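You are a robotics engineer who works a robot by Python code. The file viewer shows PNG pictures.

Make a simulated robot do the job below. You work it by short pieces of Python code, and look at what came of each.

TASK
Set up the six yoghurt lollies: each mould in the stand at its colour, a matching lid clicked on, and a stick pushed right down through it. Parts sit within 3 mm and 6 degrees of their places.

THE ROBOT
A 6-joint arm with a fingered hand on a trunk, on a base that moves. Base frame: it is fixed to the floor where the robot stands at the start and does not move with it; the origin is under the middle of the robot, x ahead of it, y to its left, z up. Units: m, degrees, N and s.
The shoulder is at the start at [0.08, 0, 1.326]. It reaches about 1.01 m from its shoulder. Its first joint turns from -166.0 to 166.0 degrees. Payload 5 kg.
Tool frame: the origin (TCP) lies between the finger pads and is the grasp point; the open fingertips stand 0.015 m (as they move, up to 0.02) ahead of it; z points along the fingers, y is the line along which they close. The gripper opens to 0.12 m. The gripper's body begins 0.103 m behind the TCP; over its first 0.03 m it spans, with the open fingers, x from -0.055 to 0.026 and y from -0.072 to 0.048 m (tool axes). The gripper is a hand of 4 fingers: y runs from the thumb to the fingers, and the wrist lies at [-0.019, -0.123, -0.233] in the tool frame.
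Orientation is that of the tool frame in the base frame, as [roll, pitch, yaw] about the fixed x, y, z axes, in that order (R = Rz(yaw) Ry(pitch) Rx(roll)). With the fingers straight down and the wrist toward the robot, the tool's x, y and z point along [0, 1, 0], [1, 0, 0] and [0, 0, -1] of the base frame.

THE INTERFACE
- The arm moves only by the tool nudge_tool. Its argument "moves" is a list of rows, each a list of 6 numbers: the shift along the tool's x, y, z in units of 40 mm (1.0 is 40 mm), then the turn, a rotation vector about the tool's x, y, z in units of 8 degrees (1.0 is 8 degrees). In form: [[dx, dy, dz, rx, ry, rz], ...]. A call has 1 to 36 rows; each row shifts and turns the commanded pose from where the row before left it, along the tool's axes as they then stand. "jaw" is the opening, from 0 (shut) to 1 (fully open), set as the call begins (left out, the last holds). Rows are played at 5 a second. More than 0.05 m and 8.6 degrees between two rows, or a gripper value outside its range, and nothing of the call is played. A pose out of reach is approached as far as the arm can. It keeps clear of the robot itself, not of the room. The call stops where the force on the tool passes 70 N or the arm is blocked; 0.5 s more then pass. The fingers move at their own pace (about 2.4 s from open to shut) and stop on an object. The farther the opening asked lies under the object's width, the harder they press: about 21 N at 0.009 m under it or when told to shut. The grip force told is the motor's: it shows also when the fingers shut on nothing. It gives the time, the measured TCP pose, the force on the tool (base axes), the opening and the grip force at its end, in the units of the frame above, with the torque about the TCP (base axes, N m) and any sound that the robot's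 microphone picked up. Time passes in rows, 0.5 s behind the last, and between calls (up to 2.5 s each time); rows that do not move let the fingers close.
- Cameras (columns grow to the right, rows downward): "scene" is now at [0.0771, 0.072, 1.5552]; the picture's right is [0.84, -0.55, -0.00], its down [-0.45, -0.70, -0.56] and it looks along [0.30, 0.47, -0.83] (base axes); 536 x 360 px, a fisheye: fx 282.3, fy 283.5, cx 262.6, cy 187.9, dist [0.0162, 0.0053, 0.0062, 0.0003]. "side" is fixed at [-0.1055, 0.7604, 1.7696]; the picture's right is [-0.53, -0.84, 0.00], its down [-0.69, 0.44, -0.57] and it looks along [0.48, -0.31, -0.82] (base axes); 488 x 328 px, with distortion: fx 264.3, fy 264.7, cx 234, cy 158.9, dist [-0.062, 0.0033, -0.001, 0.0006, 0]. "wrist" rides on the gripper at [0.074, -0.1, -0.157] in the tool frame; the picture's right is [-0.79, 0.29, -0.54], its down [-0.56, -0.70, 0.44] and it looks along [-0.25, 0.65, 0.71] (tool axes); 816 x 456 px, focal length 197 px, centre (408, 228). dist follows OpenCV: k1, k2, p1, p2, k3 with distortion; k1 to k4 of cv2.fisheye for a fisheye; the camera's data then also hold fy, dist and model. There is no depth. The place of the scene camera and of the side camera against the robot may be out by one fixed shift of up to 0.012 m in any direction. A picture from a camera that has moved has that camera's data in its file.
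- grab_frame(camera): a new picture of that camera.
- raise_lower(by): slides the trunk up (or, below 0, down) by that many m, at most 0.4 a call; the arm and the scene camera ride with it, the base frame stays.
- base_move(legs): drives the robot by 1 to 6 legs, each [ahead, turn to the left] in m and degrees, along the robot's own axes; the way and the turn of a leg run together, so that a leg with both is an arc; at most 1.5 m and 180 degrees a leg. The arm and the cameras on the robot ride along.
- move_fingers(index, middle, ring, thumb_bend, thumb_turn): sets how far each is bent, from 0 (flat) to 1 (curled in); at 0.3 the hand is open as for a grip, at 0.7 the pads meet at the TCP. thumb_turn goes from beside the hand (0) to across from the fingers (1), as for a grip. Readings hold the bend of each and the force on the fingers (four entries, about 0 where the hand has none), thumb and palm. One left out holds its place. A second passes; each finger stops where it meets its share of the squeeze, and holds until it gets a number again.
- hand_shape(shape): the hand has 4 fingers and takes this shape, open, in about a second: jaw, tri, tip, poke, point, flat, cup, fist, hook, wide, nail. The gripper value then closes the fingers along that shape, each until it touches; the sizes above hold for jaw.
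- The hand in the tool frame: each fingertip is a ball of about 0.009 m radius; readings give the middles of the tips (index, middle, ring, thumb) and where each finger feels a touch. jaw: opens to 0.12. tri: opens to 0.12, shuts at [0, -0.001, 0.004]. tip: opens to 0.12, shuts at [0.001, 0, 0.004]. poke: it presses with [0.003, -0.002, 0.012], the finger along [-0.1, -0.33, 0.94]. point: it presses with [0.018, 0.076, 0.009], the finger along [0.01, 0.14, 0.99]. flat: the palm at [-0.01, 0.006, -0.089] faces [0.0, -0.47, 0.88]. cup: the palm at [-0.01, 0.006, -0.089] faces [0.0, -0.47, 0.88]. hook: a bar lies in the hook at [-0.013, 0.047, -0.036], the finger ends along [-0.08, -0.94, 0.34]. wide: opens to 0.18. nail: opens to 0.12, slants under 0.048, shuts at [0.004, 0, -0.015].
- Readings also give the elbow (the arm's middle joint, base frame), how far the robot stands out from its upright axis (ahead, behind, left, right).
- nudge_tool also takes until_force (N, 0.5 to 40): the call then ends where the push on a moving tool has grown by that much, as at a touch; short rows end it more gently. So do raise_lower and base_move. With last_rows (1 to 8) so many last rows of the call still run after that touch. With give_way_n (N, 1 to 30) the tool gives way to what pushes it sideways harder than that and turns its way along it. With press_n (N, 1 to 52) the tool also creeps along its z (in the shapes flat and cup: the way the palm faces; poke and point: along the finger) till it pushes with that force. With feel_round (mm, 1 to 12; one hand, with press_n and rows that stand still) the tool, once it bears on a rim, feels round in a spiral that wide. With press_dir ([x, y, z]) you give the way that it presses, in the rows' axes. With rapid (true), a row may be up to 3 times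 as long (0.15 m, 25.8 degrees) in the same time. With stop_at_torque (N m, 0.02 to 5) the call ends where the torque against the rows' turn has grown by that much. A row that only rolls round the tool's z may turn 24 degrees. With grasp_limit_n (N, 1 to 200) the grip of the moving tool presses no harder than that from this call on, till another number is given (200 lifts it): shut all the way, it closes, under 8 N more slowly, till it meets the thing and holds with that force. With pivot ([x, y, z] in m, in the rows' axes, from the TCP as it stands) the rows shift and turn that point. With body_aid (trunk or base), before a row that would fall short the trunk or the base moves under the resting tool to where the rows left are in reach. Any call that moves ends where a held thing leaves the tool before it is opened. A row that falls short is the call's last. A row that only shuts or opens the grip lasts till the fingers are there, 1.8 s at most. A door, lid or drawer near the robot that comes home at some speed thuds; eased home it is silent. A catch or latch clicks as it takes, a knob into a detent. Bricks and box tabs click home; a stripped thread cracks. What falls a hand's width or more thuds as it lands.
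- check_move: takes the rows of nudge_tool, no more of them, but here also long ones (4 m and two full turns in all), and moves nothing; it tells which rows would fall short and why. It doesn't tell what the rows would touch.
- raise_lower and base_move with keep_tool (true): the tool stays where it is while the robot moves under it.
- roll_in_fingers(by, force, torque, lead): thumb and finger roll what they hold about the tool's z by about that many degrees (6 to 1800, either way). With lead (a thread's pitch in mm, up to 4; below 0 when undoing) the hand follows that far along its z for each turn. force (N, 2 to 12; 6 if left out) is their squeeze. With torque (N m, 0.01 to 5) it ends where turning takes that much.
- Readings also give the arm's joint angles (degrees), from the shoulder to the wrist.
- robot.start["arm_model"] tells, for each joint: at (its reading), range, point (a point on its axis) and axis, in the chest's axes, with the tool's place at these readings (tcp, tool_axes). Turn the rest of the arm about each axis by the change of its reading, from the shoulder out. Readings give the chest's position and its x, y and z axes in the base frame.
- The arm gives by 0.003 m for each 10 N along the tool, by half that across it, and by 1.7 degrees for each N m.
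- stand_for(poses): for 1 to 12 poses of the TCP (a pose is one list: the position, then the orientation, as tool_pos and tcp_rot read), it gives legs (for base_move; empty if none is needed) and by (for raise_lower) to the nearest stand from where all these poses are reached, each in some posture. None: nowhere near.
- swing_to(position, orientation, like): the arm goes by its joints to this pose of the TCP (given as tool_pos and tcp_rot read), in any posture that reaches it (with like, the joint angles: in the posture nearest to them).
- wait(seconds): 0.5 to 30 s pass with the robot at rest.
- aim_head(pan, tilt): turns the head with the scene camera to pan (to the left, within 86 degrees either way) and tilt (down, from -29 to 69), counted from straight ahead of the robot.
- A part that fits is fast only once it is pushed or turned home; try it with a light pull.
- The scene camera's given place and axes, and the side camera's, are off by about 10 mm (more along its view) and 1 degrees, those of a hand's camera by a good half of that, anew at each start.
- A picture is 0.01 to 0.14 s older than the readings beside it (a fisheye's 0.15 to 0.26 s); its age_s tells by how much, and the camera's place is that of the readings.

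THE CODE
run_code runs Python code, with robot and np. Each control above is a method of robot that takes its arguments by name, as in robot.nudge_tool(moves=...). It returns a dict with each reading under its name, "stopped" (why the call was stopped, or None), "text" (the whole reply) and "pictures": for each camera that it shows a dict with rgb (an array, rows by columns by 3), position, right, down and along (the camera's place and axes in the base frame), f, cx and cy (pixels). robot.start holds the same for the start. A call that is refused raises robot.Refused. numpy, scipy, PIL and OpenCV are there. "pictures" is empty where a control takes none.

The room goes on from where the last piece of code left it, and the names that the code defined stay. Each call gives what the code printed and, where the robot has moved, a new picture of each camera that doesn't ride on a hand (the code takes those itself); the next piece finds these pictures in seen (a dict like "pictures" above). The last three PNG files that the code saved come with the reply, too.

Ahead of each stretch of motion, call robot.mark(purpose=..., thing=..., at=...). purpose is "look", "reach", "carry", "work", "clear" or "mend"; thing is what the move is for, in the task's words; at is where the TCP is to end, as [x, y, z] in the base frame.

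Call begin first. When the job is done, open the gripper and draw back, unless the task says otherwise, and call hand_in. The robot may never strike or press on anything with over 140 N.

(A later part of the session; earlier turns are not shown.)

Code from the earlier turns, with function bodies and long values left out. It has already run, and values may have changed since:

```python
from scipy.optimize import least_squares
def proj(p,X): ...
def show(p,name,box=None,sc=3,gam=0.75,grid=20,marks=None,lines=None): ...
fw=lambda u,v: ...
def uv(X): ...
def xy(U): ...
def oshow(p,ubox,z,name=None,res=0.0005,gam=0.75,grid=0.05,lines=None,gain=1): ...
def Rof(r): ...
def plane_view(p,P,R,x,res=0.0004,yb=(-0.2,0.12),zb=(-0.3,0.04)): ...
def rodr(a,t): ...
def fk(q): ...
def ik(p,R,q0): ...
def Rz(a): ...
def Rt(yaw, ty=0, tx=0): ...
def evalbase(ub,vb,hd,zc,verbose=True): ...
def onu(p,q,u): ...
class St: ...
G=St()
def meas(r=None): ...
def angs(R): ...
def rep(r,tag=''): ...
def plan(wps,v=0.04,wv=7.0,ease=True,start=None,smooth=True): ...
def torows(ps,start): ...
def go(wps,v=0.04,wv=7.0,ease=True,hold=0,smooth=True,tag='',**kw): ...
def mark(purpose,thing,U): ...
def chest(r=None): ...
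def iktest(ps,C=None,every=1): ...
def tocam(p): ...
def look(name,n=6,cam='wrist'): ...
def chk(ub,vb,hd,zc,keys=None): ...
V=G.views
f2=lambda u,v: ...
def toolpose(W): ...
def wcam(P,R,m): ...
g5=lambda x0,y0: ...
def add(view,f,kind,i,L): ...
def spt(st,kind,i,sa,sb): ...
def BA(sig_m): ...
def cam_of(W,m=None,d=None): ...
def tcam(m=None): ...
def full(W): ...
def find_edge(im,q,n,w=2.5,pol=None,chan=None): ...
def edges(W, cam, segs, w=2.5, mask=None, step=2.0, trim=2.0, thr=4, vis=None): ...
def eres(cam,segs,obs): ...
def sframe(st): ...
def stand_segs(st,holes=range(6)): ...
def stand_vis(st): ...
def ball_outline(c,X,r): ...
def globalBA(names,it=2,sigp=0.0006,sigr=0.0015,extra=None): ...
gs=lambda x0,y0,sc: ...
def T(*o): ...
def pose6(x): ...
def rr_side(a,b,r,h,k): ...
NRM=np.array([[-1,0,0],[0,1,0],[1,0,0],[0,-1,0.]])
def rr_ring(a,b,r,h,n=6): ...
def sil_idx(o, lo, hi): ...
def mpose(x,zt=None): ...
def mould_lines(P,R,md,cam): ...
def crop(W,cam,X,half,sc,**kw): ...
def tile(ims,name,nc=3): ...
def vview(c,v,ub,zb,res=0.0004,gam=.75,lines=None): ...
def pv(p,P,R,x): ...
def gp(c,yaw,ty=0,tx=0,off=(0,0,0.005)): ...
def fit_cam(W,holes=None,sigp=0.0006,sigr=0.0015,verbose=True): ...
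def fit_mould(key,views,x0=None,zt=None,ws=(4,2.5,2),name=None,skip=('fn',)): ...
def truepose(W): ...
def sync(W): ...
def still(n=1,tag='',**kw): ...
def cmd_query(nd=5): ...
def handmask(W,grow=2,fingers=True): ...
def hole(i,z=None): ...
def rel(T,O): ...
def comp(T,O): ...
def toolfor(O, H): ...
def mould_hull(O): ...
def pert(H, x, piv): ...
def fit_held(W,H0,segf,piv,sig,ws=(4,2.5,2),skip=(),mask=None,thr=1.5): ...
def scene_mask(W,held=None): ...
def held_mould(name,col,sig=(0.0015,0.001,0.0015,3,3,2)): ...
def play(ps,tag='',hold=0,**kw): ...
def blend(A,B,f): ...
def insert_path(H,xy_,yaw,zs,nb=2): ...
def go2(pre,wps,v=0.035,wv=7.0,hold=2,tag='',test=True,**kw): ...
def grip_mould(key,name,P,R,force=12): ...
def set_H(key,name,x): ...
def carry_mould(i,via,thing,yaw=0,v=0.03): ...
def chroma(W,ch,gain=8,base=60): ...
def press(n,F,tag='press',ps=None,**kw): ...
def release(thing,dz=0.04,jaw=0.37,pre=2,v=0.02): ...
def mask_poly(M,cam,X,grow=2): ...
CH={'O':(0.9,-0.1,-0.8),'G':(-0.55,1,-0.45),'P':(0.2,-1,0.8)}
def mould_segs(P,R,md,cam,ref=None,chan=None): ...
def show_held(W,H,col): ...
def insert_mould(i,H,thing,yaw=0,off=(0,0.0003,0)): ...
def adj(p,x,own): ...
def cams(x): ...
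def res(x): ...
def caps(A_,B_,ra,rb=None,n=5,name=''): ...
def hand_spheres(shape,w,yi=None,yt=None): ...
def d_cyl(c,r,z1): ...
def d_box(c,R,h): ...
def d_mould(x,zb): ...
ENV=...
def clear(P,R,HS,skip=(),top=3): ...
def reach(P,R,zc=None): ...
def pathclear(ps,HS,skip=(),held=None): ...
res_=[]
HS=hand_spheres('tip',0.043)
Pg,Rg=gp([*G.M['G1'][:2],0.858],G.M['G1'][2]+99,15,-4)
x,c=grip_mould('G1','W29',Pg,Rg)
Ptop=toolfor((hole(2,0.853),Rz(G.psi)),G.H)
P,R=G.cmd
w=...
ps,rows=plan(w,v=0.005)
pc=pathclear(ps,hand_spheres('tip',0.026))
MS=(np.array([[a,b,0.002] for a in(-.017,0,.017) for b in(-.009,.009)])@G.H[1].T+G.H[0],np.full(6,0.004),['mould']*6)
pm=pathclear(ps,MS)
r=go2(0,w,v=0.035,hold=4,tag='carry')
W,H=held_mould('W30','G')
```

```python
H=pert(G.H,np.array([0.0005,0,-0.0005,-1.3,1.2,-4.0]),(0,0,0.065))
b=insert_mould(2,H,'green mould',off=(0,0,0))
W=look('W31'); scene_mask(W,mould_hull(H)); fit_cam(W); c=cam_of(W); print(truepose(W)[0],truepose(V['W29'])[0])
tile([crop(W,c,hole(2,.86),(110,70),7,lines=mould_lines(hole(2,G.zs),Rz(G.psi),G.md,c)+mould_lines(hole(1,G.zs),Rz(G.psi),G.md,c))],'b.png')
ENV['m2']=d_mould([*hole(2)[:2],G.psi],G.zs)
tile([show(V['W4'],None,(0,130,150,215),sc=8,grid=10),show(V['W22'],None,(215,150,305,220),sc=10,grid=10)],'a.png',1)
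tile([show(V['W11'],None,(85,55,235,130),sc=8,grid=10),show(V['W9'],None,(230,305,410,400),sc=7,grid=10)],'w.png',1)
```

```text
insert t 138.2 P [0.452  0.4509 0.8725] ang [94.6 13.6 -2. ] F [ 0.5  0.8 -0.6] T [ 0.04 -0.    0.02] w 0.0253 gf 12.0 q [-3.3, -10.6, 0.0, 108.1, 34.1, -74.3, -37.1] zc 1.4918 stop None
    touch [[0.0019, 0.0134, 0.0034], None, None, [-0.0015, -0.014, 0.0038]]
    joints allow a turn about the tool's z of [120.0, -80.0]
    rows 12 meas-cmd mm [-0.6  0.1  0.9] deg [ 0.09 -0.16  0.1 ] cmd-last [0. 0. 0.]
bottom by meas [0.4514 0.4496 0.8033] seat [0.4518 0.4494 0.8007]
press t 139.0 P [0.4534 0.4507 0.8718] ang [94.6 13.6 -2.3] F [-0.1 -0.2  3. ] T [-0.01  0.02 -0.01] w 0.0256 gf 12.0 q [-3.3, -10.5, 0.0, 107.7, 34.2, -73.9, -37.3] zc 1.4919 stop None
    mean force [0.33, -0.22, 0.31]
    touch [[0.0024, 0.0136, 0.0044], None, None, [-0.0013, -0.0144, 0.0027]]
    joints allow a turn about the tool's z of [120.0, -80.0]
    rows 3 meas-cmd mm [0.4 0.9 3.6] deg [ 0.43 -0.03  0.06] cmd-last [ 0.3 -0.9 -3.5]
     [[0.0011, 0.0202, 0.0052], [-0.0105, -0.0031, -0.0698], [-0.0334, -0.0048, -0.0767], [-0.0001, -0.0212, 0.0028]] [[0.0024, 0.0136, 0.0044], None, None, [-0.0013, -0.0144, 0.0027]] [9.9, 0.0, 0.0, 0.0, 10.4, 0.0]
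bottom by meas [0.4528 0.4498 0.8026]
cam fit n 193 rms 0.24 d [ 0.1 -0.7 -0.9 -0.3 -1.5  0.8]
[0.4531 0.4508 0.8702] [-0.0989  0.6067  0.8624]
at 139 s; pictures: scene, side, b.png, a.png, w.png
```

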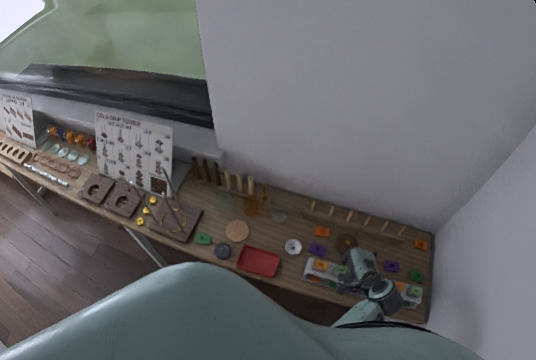

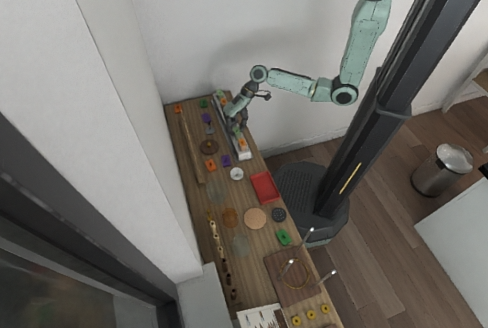

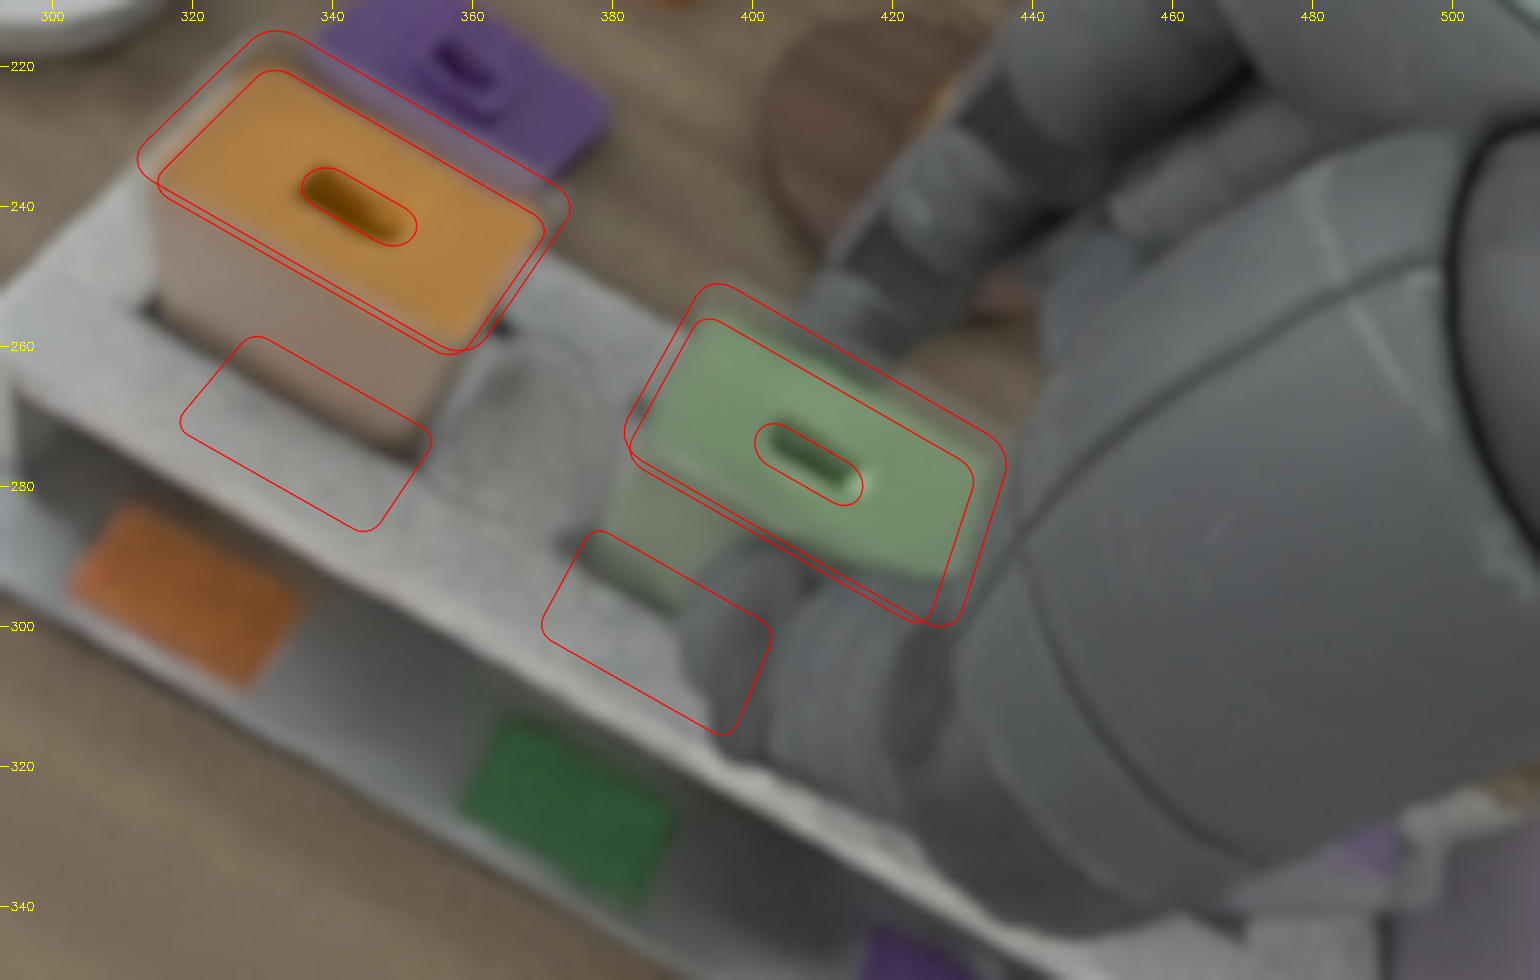

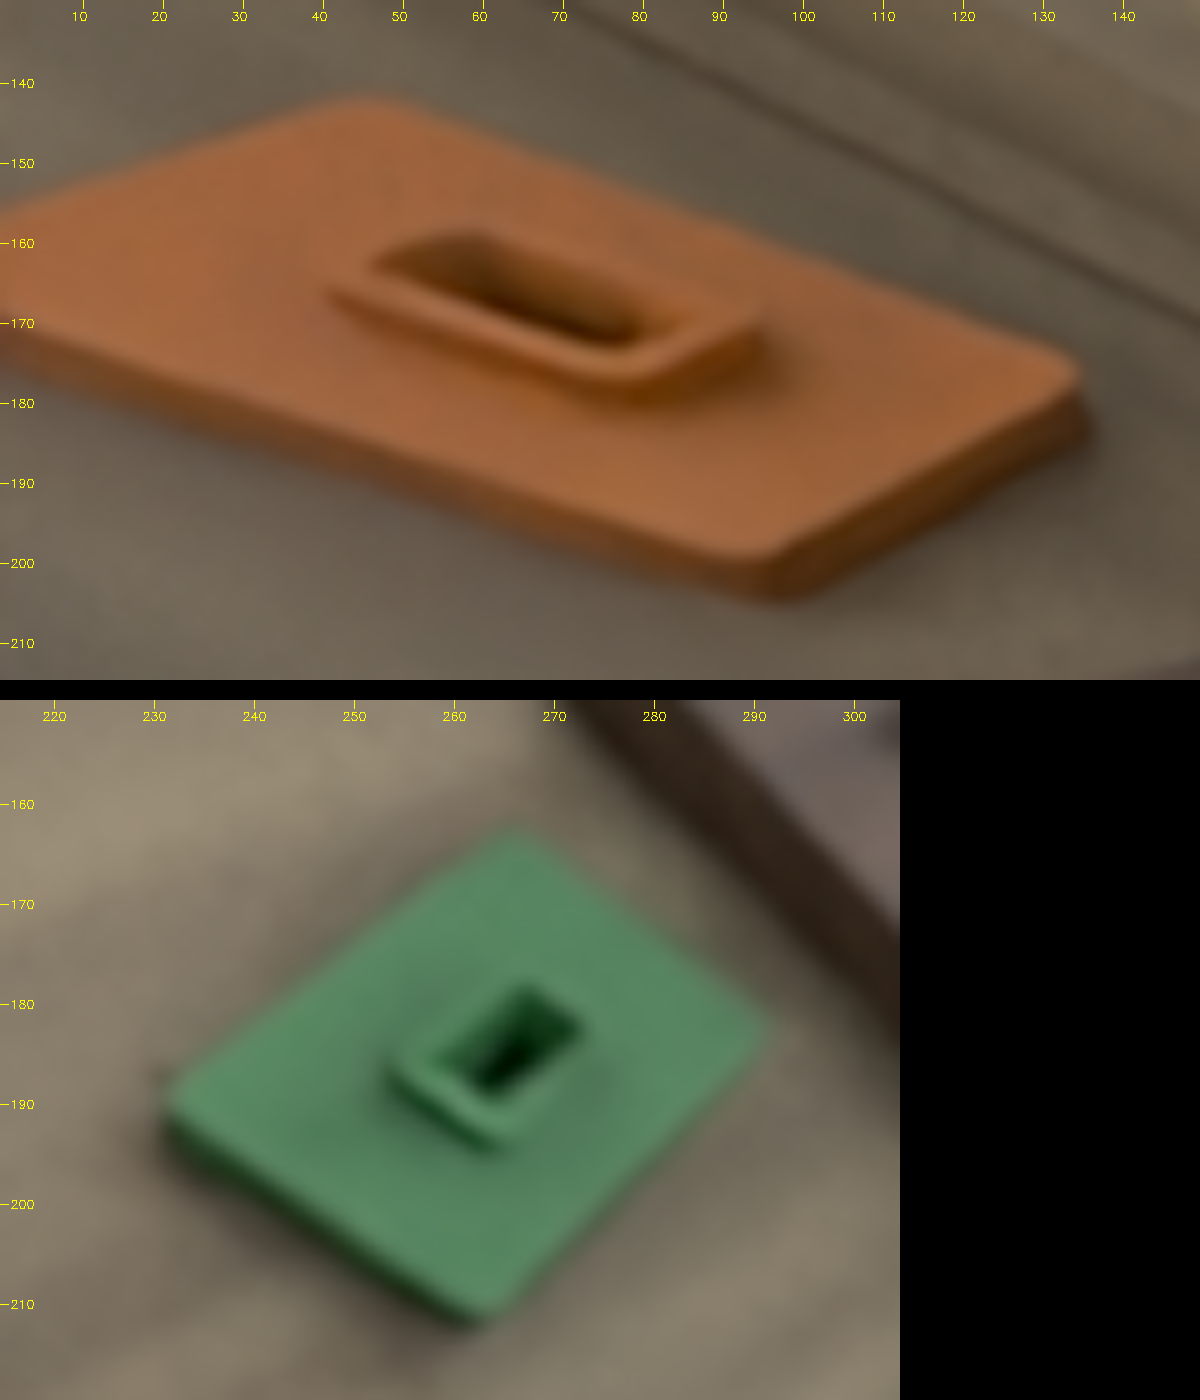

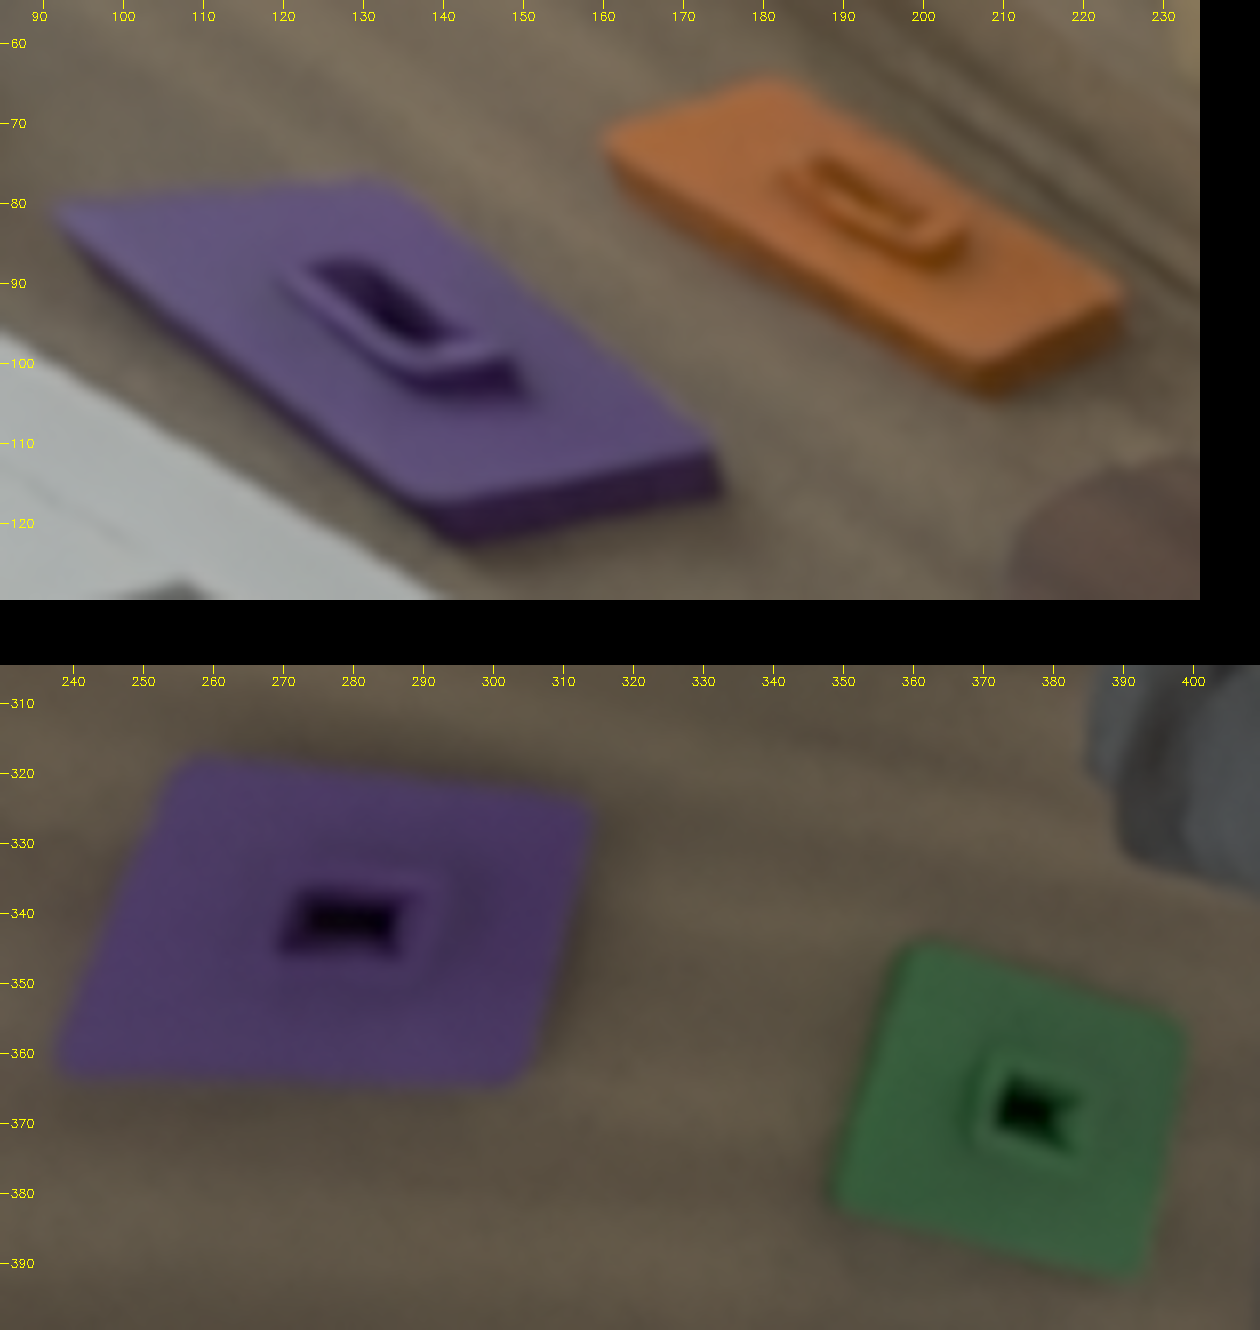

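```python
# lid frame: origin at the centre of the top face. dims: la, lb, thickness, r, collar height, funnel half length, funnel half width, collar half length, half width
G.ld=np.array([0.029,0.0195,0.006,0.003,0.0035,0.008,0.004,0.010,0.006])
def lid_segs(P,R,ld,cam,ref=None,chan=None):
    la,lb,tk,r,hc,fa_,fb_,ca,cb=ld; F=lambda p:P+R@np.array(p); S=[]
    P_,R_=ref or (P,R); o=R_.T@(cam['position']-P_); dist=np.linalg.norm(o)
    for k in range(4):
        A_,B_=rr_side(la,lb,r,0,k); A0,B0=rr_side(*G.ld[[0,1,3]],0,k); sn=(o-A0)@NRM[k]/dist
        a,b=proj(cam,[P_+R_@A0,P_+R_@B0]); a2=proj(cam,P_+R_@(A0-[0,0,G.ld[2]]))[0]; t=(b-a)/np.linalg.norm(b-a); px=abs((a2-a)@[-t[1],t[0]])
        if sn<=0: S.append((F(A_),F(B_),{'k':'t','pol':1,'chan':chan,'in':F((0,0,0)),'trim':1.5,'side':k}))
        else:
            S.append((F(A_-[0,0,tk]),F(B_-[0,0,tk]),{'k':'b','pol':1,'chan':chan,'in':F((0,0,0)),'trim':1.5,'side':k}))
            if px>3: S.append((F(A_),F(B_),{'k':'tn','pol':1,'in':F((0,0,0)),'trim':1.5,'side':k}))
        A_,B_=rr_side(fa_,fb_,0.001,hc,k); S.append((F(A_),F(B_),{'k':'c','pol':-1,'in':F((0,0,hc)),'trim':1,'side':k}))
    return S
def lid_lines(P,R,cam,ld=None):
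    la,lb,tk,r,hc,fa_,fb_,ca,cb=G.ld if ld is None else ld
    return [proj(cam,np.r_[g,g[:1]]@R.T+P) for g in (rr_ring(la,lb,r,0),rr_ring(la,lb,r,-tk),rr_ring(fa_,fb_,.001,hc))]
def lpose(x,z=None): return np.array([x[0],x[1],G.zl if z is None else z]),Rz(x[2])
G.zl=0.797
G.L={'O1':[0.3668,0.6039,4],'P1':[0.3666,0.5307,-10],'P2':[0.6492,0.5448,6],'G2':[0.756,0.529,-7],'O2':[0.762,0.666,-3],'G1':[-0.0369,0.4345,7]}
useL=[('O1','W1'),('O1','W2'),('O1','W3'),('O1','W4'),('O1','W7'),('O1','W11'),('P1','W1'),('P1','W2'),('P1','W3'),('P1','W7'),('P1','W11'),('P2','W0'),('P2','W4'),('P2','W9'),('P2','W11'),('G2','W4'),('G2','W9'),('O2','W9'),('G1','W22'),('G1','W18')]
CV={n:cam_of(V[n]) for _,n in useL}; lk=list(G.L); fi=[0,1,2,4,5,6]
for w in (5,3,2,2):
    ref={k:lpose(G.L[k]) for k in lk}; OB={}
    for k,n in useL:
        Sg=lid_segs(*ref[k],G.ld,CV[n],chan=CH[k[0]]); OB[k,n]=[o for o in edges(V[n],CV[n],Sg,w=w if w<3 else w,mask=handmask(V[n],0),thr=2) if w<4 or Sg[o[0]][2]['k']!='c']
    ld0=G.ld.copy()
    def res(x):
        ld=ld0.copy(); ld[fi]=x[1:7]
        return np.r_[np.concatenate([eres(CV[n],lid_segs(*lpose(x[7+3*lk.index(k):][:3],x[0]),ld,CV[n],ref[k],CH[k[0]]),OB[k,n]) for k,n in useL])/0.5,(x[1:7]-ld0[fi])/0.003]
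    o=least_squares(res,np.r_[G.zl,G.ld[fi],np.concatenate([G.L[k] for k in lk])],x_scale=np.r_[[1e-3]*7,[1e-3,1e-3,1]*6],loss='cauchy',max_nfev=20)
    G.zl=o.x[0]; G.ld[fi]=o.x[1:7]
    for i,k in enumerate(lk): G.L[k]=o.x[7+3*i:10+3*i]
    print(G.zl,G.ld,np.median(np.abs(o.fun))*.5)
print(G.L)
tile([crop(V[n],CV[n],lpose(G.L[k])[0],(50,36),4,lines=lid_lines(*lpose(G.L[k]),CV[n]),grid=0) for k,n in useL],'a.png',4)
```

```text
0.7991609876275475 [0.0277 0.0181 0.0074 0.003  0.0035 0.008  0.004  0.01   0.006 ] 0.2883885372118087
0.7988009395135645 [0.0277 0.0183 0.0069 0.003  0.0045 0.0074 0.0036 0.01   0.006 ] 0.27667436483157637
0.7988505435661942 [0.0277 0.0183 0.0073 0.003  0.0045 0.0075 0.0036 0.01   0.006 ] 0.2790782776359326
0.7988468378807443 [0.0277 0.0183 0.0073 0.003  0.0045 0.0075 0.0036 0.01   0.006 ] 0.27885068663528845
{'O1': array([0.3659, 0.6037, 7.2788]), 'P1': array([ 0.3655,  0.532 , -8.5341]), 'P2': array([0.6493, 0.5445, 2.4356]), 'G2': array([ 0.7566,  0.529 , -8.5476]), 'O2': array([ 0.7632,  0.6652, -2.7462]), 'G1': array([-0.0373,  0.4349,  8.9501])}
at 139 s; pictures: a.png
```

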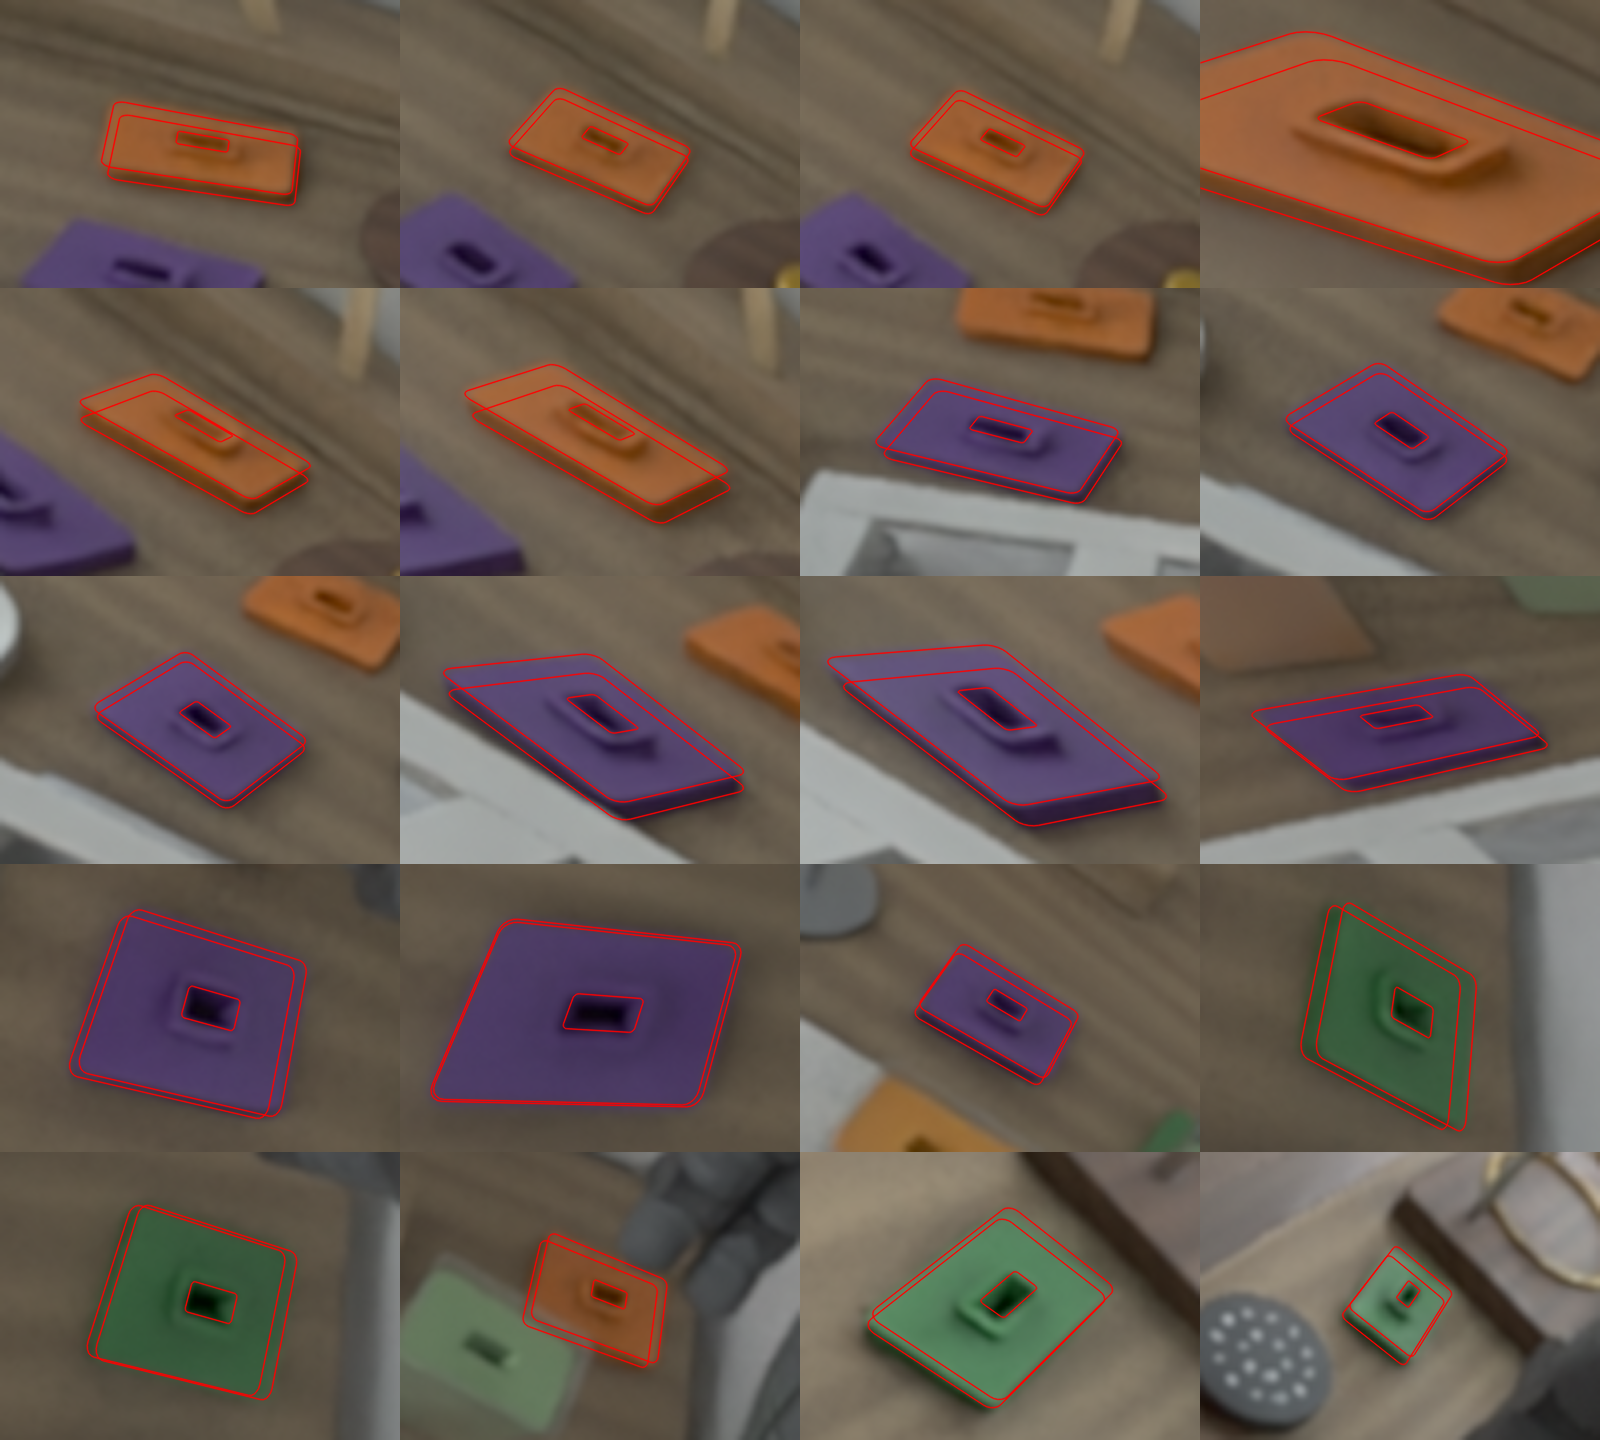

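```python
LN={'W1':[f2(850,260),f2(1045,6)],'W9':[f2(1070,340),f2(1570,5)],'W4':[f2(1200,402),f2(1625,185)],'W11':[f2(1030,332),f2(1470,6)],'W0':[fw(665,10),fw(700,105)],'W7':[f2(1090,351),f2(1560,14)]}
def res(x): 
    out=[]
    for n,qs in LN.items():
        c=cam_of(V[n]); a,b=proj(c,[[x[0],x[1],0.85],[x[0],x[1],1.1]]); t=(b-a)/np.linalg.norm(b-a)
        for q in qs:
            e,_=find_edge(V[n]['f32'],np.array(q),np.array([-t[1],t[0]]),4); e=np.array(q) if e is None else e; out.append((e-a)@[-t[1],t[0]])
    return out
o=least_squares(res,[0.82,0.745],x_scale=1e-3,diff_step=1e-3); print(o.x,np.round(o.fun,1))
cn=o.x; Fw=lambda a,b:np.r_[cn+Rz(G.psi)[:2,:2]@[a,b],1.2]
ENV['wallR']=d_box(Fw(0.1,-0.5),Rz(G.psi),[0.1,1,1]); ENV['wallB']=d_box(Fw(-0.42,0.1),Rz(G.psi),[0.5,0.1,1])
ENV['rack']=d_box([0.479,0.662,0.80],Rz(G.psi),[0.2,0.014,0.017]); ENV['funnel']=d_cyl([0.281,0.512],0.033,0.81); ENV['woodlid']=d_cyl([0.464,0.58],0.043,0.80); ENV['knob']=d_cyl([0.4648,0.5795],0.008,0.818); ENV['sieve']=d_cyl([0.052,0.413],0.03,0.80)
for k in G.L: ENV['l'+k]=d_box([*G.L[k][:2],0.7965],Rz(G.L[k][2]),[0.0277,0.0183,0.0045])
fl=lambda cl:[(float(a),b,c) for a,b,c in cl]
for k in G.L:
    print(k,G.L[k])
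    for shape in('tri','tip'):
        best=[]
        for sh in (0,0.01,0.02):
          HS=hand_spheres(shape,0.046,0.032-sh,-0.032-sh)
          for ty in (0,-8,-15,8) if shape=='tip' else (0,):
            for dx in (0,0.006):
              P,R=gp([*G.L[k][:2],0.8005],90+G.L[k][2],ty,0,off=(-dx,-sh,0.005)); cl_=clear(P,R,HS,('l'+k,),3); best.append((min(cl_[0][0],12)-sh*150-abs(ty)*.1-dx*300,sh,ty,dx,fl(cl_)))
        b0=best[0]; b=sorted(best,reverse=True)[0]; print('  ',shape,'plain',b0[4],'\n       best',b[1:])
```

```text
[0.8391 0.7481] [ 0.4  1.2  2.8 -4.9 -0.3  3.5 -0.3  0.3 -0.3 -0.5  0.6  0.9]
O1 [0.3659 0.6037 7.2788]
   tri plain [(-10.3, 'stick2', 'middle'), (-10.1, 'rack', 'middle'), (12.8, 'lP1', 'thumb')] 
       best (0, 0, 0, [(-10.3, 'stick2', 'middle'), (-10.1, 'rack', 'middle'), (12.8, 'lP1', 'thumb')])
   tip plain [(-6.5, 'rack', 'index'), (3.9, 'stick2', 'palm'), (12.8, 'lP1', 'thumb')] 
       best (0, 0, 0, [(-6.5, 'rack', 'index'), (3.9, 'stick2', 'palm'), (12.8, 'lP1', 'thumb')])
P1 [ 0.3655  0.532  -8.5341]
   tri plain [(-0.0, 'standbase', 'thumb'), (3.1, 'standtop', 'thumb'), (6.9, 'lO1', 'index')] 
       best (0, 0, 0, [(-0.0, 'standbase', 'thumb'), (3.1, 'standtop', 'thumb'), (6.9, 'lO1', 'index')])
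   tip plain [(-0.0, 'standbase', 'thumb'), (3.1, 'standtop', 'thumb'), (8.6, 'lO1', 'index')] 
       best (0, 0, 0, [(-0.0, 'standbase', 'thumb'), (3.1, 'standtop', 'thumb'), (8.6, 'lO1', 'index')])
P2 [0.6493 0.5445 2.4356]
   tri plain [(14.9, 'standbase', 'thumb'), (17.6, 'standtop', 'thumb'), (27.6, 'm5', 'thumb')] 
       best (0, 0, 0, [(14.9, 'standbase', 'thumb'), (17.6, 'standtop', 'thumb'), (27.6, 'm5', 'thumb')])
   tip plain [(14.9, 'standbase', 'thumb'), (17.6, 'standtop', 'thumb'), (27.6, 'm5', 'thumb')] 
       best (0, 0, 0, [(14.9, 'standbase', 'thumb'), (17.6, 'standtop', 'thumb'), (27.6, 'm5', 'thumb')])
G2 [ 0.7566  0.529  -8.5476]
   tri plain [(0.7, 'standbase', 'thumb'), (3.8, 'standtop', 'thumb'), (13.5, 'm6', 'thumb')] 
       best (0, 0, 0, [(0.7, 'standbase', 'thumb'), (3.8, 'standtop', 'thumb'), (13.5, 'm6', 'thumb')])
   tip plain [(0.7, 'standbase', 'thumb'), (3.8, 'standtop', 'thumb'), (13.5, 'm6', 'thumb')] 
       best (0, 0, 0, [(0.7, 'standbase', 'thumb'), (3.8, 'standtop', 'thumb'), (13.5, 'm6', 'thumb')])
O2 [ 0.7632  0.6652 -2.7462]
   tri plain [(10.7, 'wallR', 'wrist'), (13.7, 'wallB', 'middle'), (69.3, 'rack', 'index')] 
       best (0, 0, 0, [(10.7, 'wallR', 'wrist'), (13.7, 'wallB', 'middle'), (69.3, 'rack', 'index')])
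   tip plain [(10.7, 'wallR', 'wrist'), (23.0, 'wallB', 'index'), (74.1, 'rack', 'thumb')] 
       best (0, -8, 0, [(22.7, 'wallB', 'index'), (26.6, 'wallR', 'palm'), (67.5, 'stick6', 'palm')])
G1 [-0.0373  0.4349  8.9501]
   tri plain [(18.7, 'board', 'index'), (39.9, 'rod2', 'palm'), (45.9, 'sieve', 'thumb')] 
       best (0, 0, 0, [(18.7, 'board', 'index'), (39.9, 'rod2', 'palm'), (45.9, 'sieve', 'thumb')])
   tip plain [(26.6, 'board', 'index'), (39.9, 'rod2', 'palm'), (45.9, 'sieve', 'thumb')] 
       best (0, 0, 0, [(26.6, 'board', 'index'), (39.9, 'rod2', 'palm'), (45.9, 'sieve', 'thumb')])
at 139 s; pictures: none, as the robot has not moved
```

```python
def fit_lid(key,views,x0=None,ws=(4,2.5,2),name=None,z=None):
    x=np.array(G.L[key] if x0 is None else x0,float); Cs={n:cam_of(V[n]) for n in views}; ch=CH[key[0]]
    for w in ws:
        ref=lpose(x,z); OB={}
        for n in views:
            Sg=lid_segs(*ref,G.ld,Cs[n],chan=ch); OB[n]=[o for o in edges(V[n],Cs[n],Sg,w=w,mask=handmask(V[n],0),thr=2,step=1.5) if w<3 or Sg[o[0]][2]['k']!='c']
        f=lambda x:np.concatenate([eres(Cs[n],lid_segs(*lpose(x,z),G.ld,Cs[n],ref,ch),OB[n]) for n in views])/0.5
        o=least_squares(f,x,x_scale=[1e-3,1e-3,1],loss='cauchy'); x=o.x
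    print('lid',key,x,'n',len(o.fun),'med %.2f px'%(np.median(np.abs(o.fun))*.5))
    if name: tile([crop(V[n],Cs[n],lpose(x,z)[0],(70,55),7,marks=[o[1] for o in OB[n]],lines=lid_lines(*lpose(x,z),Cs[n])) for n in views],name,2)
    return x
G.zt=0.7915
r=release('green mould',0.045,jaw=0.37)
Pg,Rg=gp([*G.L['P2'][:2],G.zt+0.009],90+G.L['P2'][2],0,-1.5,off=(0,0,0.004))
mark('reach','purple lid',Pg)
r=rep(robot.hand_shape(shape='tri'),'tri')
w=[(np.array([0.58,0.52,0.90]),Rg),(Pg+[-0.003,0.002,0.06],Rg),(Pg+[0,0,0.025],Rg)]
ps,rows=plan(w,v=0.005,wv=2); pc=pathclear(ps[8:],hand_spheres('tri',0.05),('lP2',)); print(pc, pathclear(ps[:12],hand_spheres('tri',0.12)))
r=go2(0,w,v=0.03,hold=3,jaw=0.39,tag='preLid'); print(r['fingertips'])
W=look('W32'); x=fit_lid('P2',['W32'],name='a.png'); print(truepose(W)[0]-G.cmd[0]); show(W,'w.png',sc=2,grid=50)
```

```text
release t 141.8 P [0.4517 0.4503 0.9135] ang [94.6 13.5 -2.3] F [-0.7 -0.6 -0.8] T [ 0.   -0.01  0.  ] w 0.044 gf 0.0 q [-3.5, -10.2, 0.0, 114.8, 33.1, -80.0, -32.9] zc 1.4918 stop None
    joints allow a turn about the tool's z of [100.0, -70.0]
    rows 7 meas-cmd mm [-1.3  0.5  0.3] deg [ 0.44 -0.13  0.06] cmd-last [0. 0. 0.]
tri t 142.7 P [0.4516 0.4504 0.9132] ang [94.5 13.5 -2. ] F [0.1 0.2 0. ] T [0.05 0.01 0.01] w 0.1111 gf 0.1 q [-3.4, -10.1, 0.0, 114.7, 33.1, -80.1, -33.0] zc 1.4918 stop None
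[(15.9, 'm3', 'thumb', 13), (17.1, 'm4', 'thumb', 17), (22.5, 'standtop', 'thumb', 46), (24.0, 'm2', 'thumb', 0), (24.2, 'standbase', 'thumb', 46)] [(27.3, 'm3', 'thumb', 11), (36.7, 'm2', 'thumb', 9), (56.2, 'standtop', 'thumb', 11), (59.8, 'm4', 'thumb', 11), (62.8, 'm1', 'index', 0)]
preLid t 145.7 P [0.6498 0.544  0.8286] ang [92.4  0.2 -1.4] F [-0.2 -0.9 -0.7] T [-0.01 -0.02  0.02] w 0.0477 gf 0.1 q [4.4, 12.3, 0.0, 77.1, 29.5, -63.4, -52.1] zc 1.4918 stop None
    mean force [0.25, 0.21, -0.33]
    joints allow a turn about the tool's z of [160.0, -70.0]
    rows 14 meas-cmd mm [ 0.4 -0.4 -0.9] deg [-0.11  0.2  -0.04] cmd-last [0. 0. 0.]
[[0.01, 0.0327, 0.0047], [-0.0114, 0.0323, 0.0035], [-0.0332, -0.0079, -0.0652], [-0.0001, -0.0332, 0.0028]]
lid P2 [0.6502 0.5455 2.3592] n 74 med 0.14 px
[ 0.      0.0012 -0.0009]
at 146 s; pictures: scene, side, a.png, w.png
```

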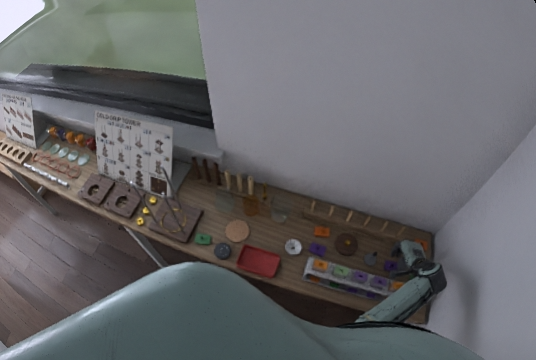

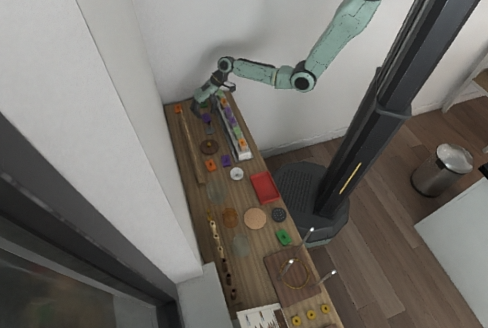

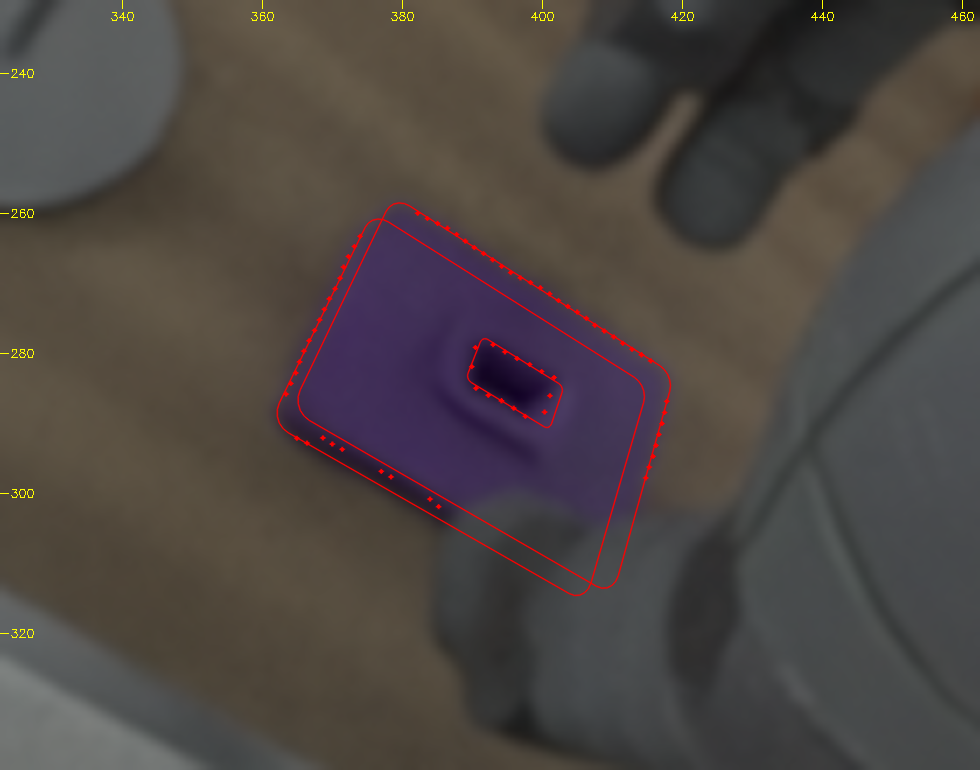

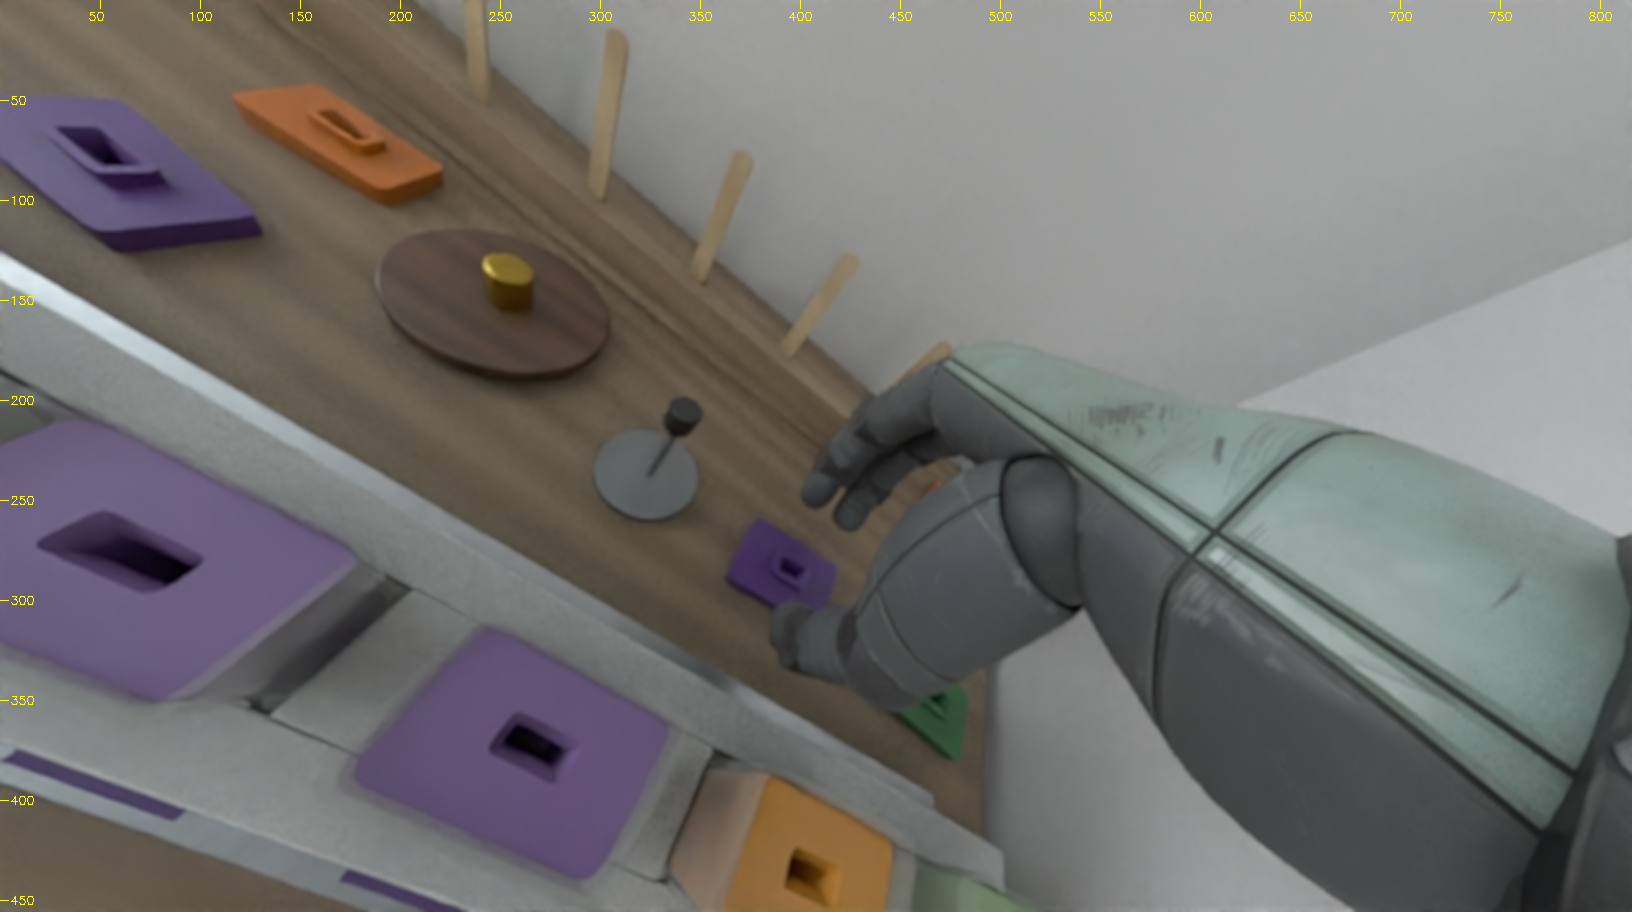

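```python
G.L['P2']=np.array([0.6498,0.5450,2.4])
Pg,Rg=gp([*G.L['P2'][:2],G.zt+0.009],90+G.L['P2'][2],0,-1.5,off=(0,0,0.004))
zs=[0.02,0.015,0.01,0.006,0.004,0.0025,0.001,-0.0005,-0.002,-0.0035,-0.005]
r=play([(Pg+[0,0,z],Rg) for z in zs],'downLid',until_force=3); print(r['fingertips'],r.get('touch'),r['finger forces'])
W=look('W33'); x=fit_lid('P2',['W33']); T_=truepose(W); print(rel(T_,lpose(x))[0],T_[0])
```

```text
downLid t 148.2 P [0.6487 0.545  0.806 ] ang [92.4  0.2 -1.3] F [ 0.5 -0.6  0.1] T [-0.01  0.01 -0.04] w 0.0474 gf 0.1 q [4.3, 13.0, 0.0, 72.1, 30.4, -59.8, -54.2] zc 1.4917 stop stopped in row 10: the force on the tool changed by as much as was asked; the commanded pose now lies on the row's line, as far along as the tool got
    touch [None, None, None, [0.0051, -0.0385, 0.0148]]
    joints allow a turn about the tool's z of [150.0, -60.0]
    stopped in row 10 the force on the tool changed by as much as was asked; the commanded pose now lies on the row's line, as far along as the tool got
    rows 11 meas-cmd mm [-0.6  0.1  1.7] deg [-0.23  0.2   0.  ] cmd-last [-0.5  0.   4.8]
[[0.01, 0.0327, 0.0047], [-0.0114, 0.0323, 0.0035], [-0.0332, -0.0079, -0.0652], [0.0001, -0.0335, 0.0029]] [None, None, None, [0.0051, -0.0385, 0.0148]] [0.1, 0.0, 0.0, 0.0, 0.4, 0.1]
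lid P2 [0.6499 0.5445 2.6969] n 92 med 0.18 px
[-0.0009 -0.0016  0.0064] [0.6489 0.5459 0.8053]
at 148 s; pictures: scene, side
```

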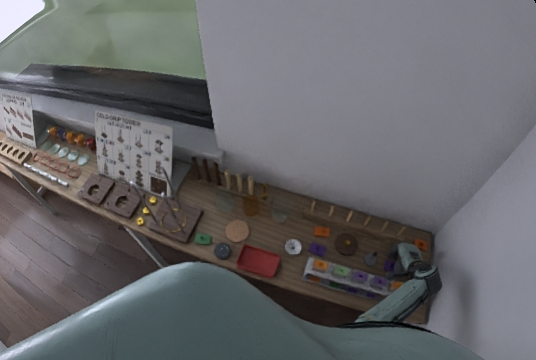

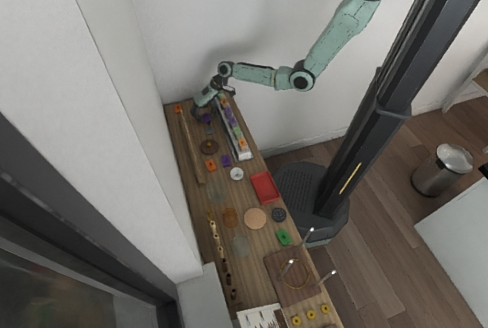

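```python
P,R=G.cmd; R2=Rt(92.5,0,0.7); P2=P+[0.0005,-0.0006,-0.0008]
r=press(0,4,'level',ps=[(P2,R2)]*2)
r=press(4,4,'close',jaw=0.0,grasp_limit_n=10)
W=look('W34'); T_=truepose(W); x=fit_lid('P2',['W34'],name='a.png'); print(rel(T_,lpose(x))[0],T_[0])
```

```text
level t 149.0 P [0.6494 0.5455 0.8051] ang [92.4  0.1  0.7] F [-0.5  1.   1.6] T [0.01 0.03 0.  ] w 0.0457 gf 0.1 q [3.6, 13.8, 0.0, 71.7, 28.2, -60.8, -52.5] zc 1.4918 stop None
    touch [[0.017, 0.0323, 0.0151], None, None, [0.0043, -0.038, 0.0155]]
    joints allow a turn about the tool's z of [140.0, -60.0]
    rows 2 meas-cmd mm [0.3 0.8 1.5] deg [-0.03  0.09 -0.08] cmd-last [-0.7  0.4  0.1]
     [[0.01, 0.0327, 0.0047], [-0.0114, 0.0323, 0.0035], [-0.0332, -0.0079, -0.0652], [-0.0001, -0.0336, 0.004]] [[0.017, 0.0323, 0.0151], None, None, [0.0043, -0.038, 0.0155]] [1.3, 0.2, 0.1, 0.1, 1.0, 0.0]
close t 150.3 P [0.6497 0.5464 0.8059] ang [92.4  0.1  0.2] F [-1.3  2.5  5.3] T [ 0.13  0.08 -0.02] w 0.0342 gf 5.6 q [3.7, 13.8, 0.0, 71.6, 28.6, -60.6, -52.7] zc 1.4918 stop None
    mean force [0.32, 1.72, 3.82]
    touch [[0.0126, 0.0226, 0.014], None, None, [-0.0008, -0.0214, 0.0069]]
    joints allow a turn about the tool's z of [140.0, -60.0]
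    rows 4 meas-cmd mm [0.3 1.8 3.1] deg [ 0.48  0.1  -0.08] cmd-last [ 0.3 -0.1 -0.8]
     [[0.0107, 0.023, 0.0062], [-0.0117, 0.0276, 0.0042], [-0.0332, -0.0079, -0.0652], [0.0008, -0.0288, 0.0023]] [[0.0126, 0.0226, 0.014], None, None, [-0.0008, -0.0214, 0.0069]] [5.6, 0.0, 0.0, 0.1, 0.7, 0.0]
lid P2 [0.6503 0.5451 2.7902] n 73 med 0.25 px
[-0.0011 -0.0024  0.0068] [0.6491 0.5474 0.8056]
at 150 s; pictures: scene, side, a.png
```

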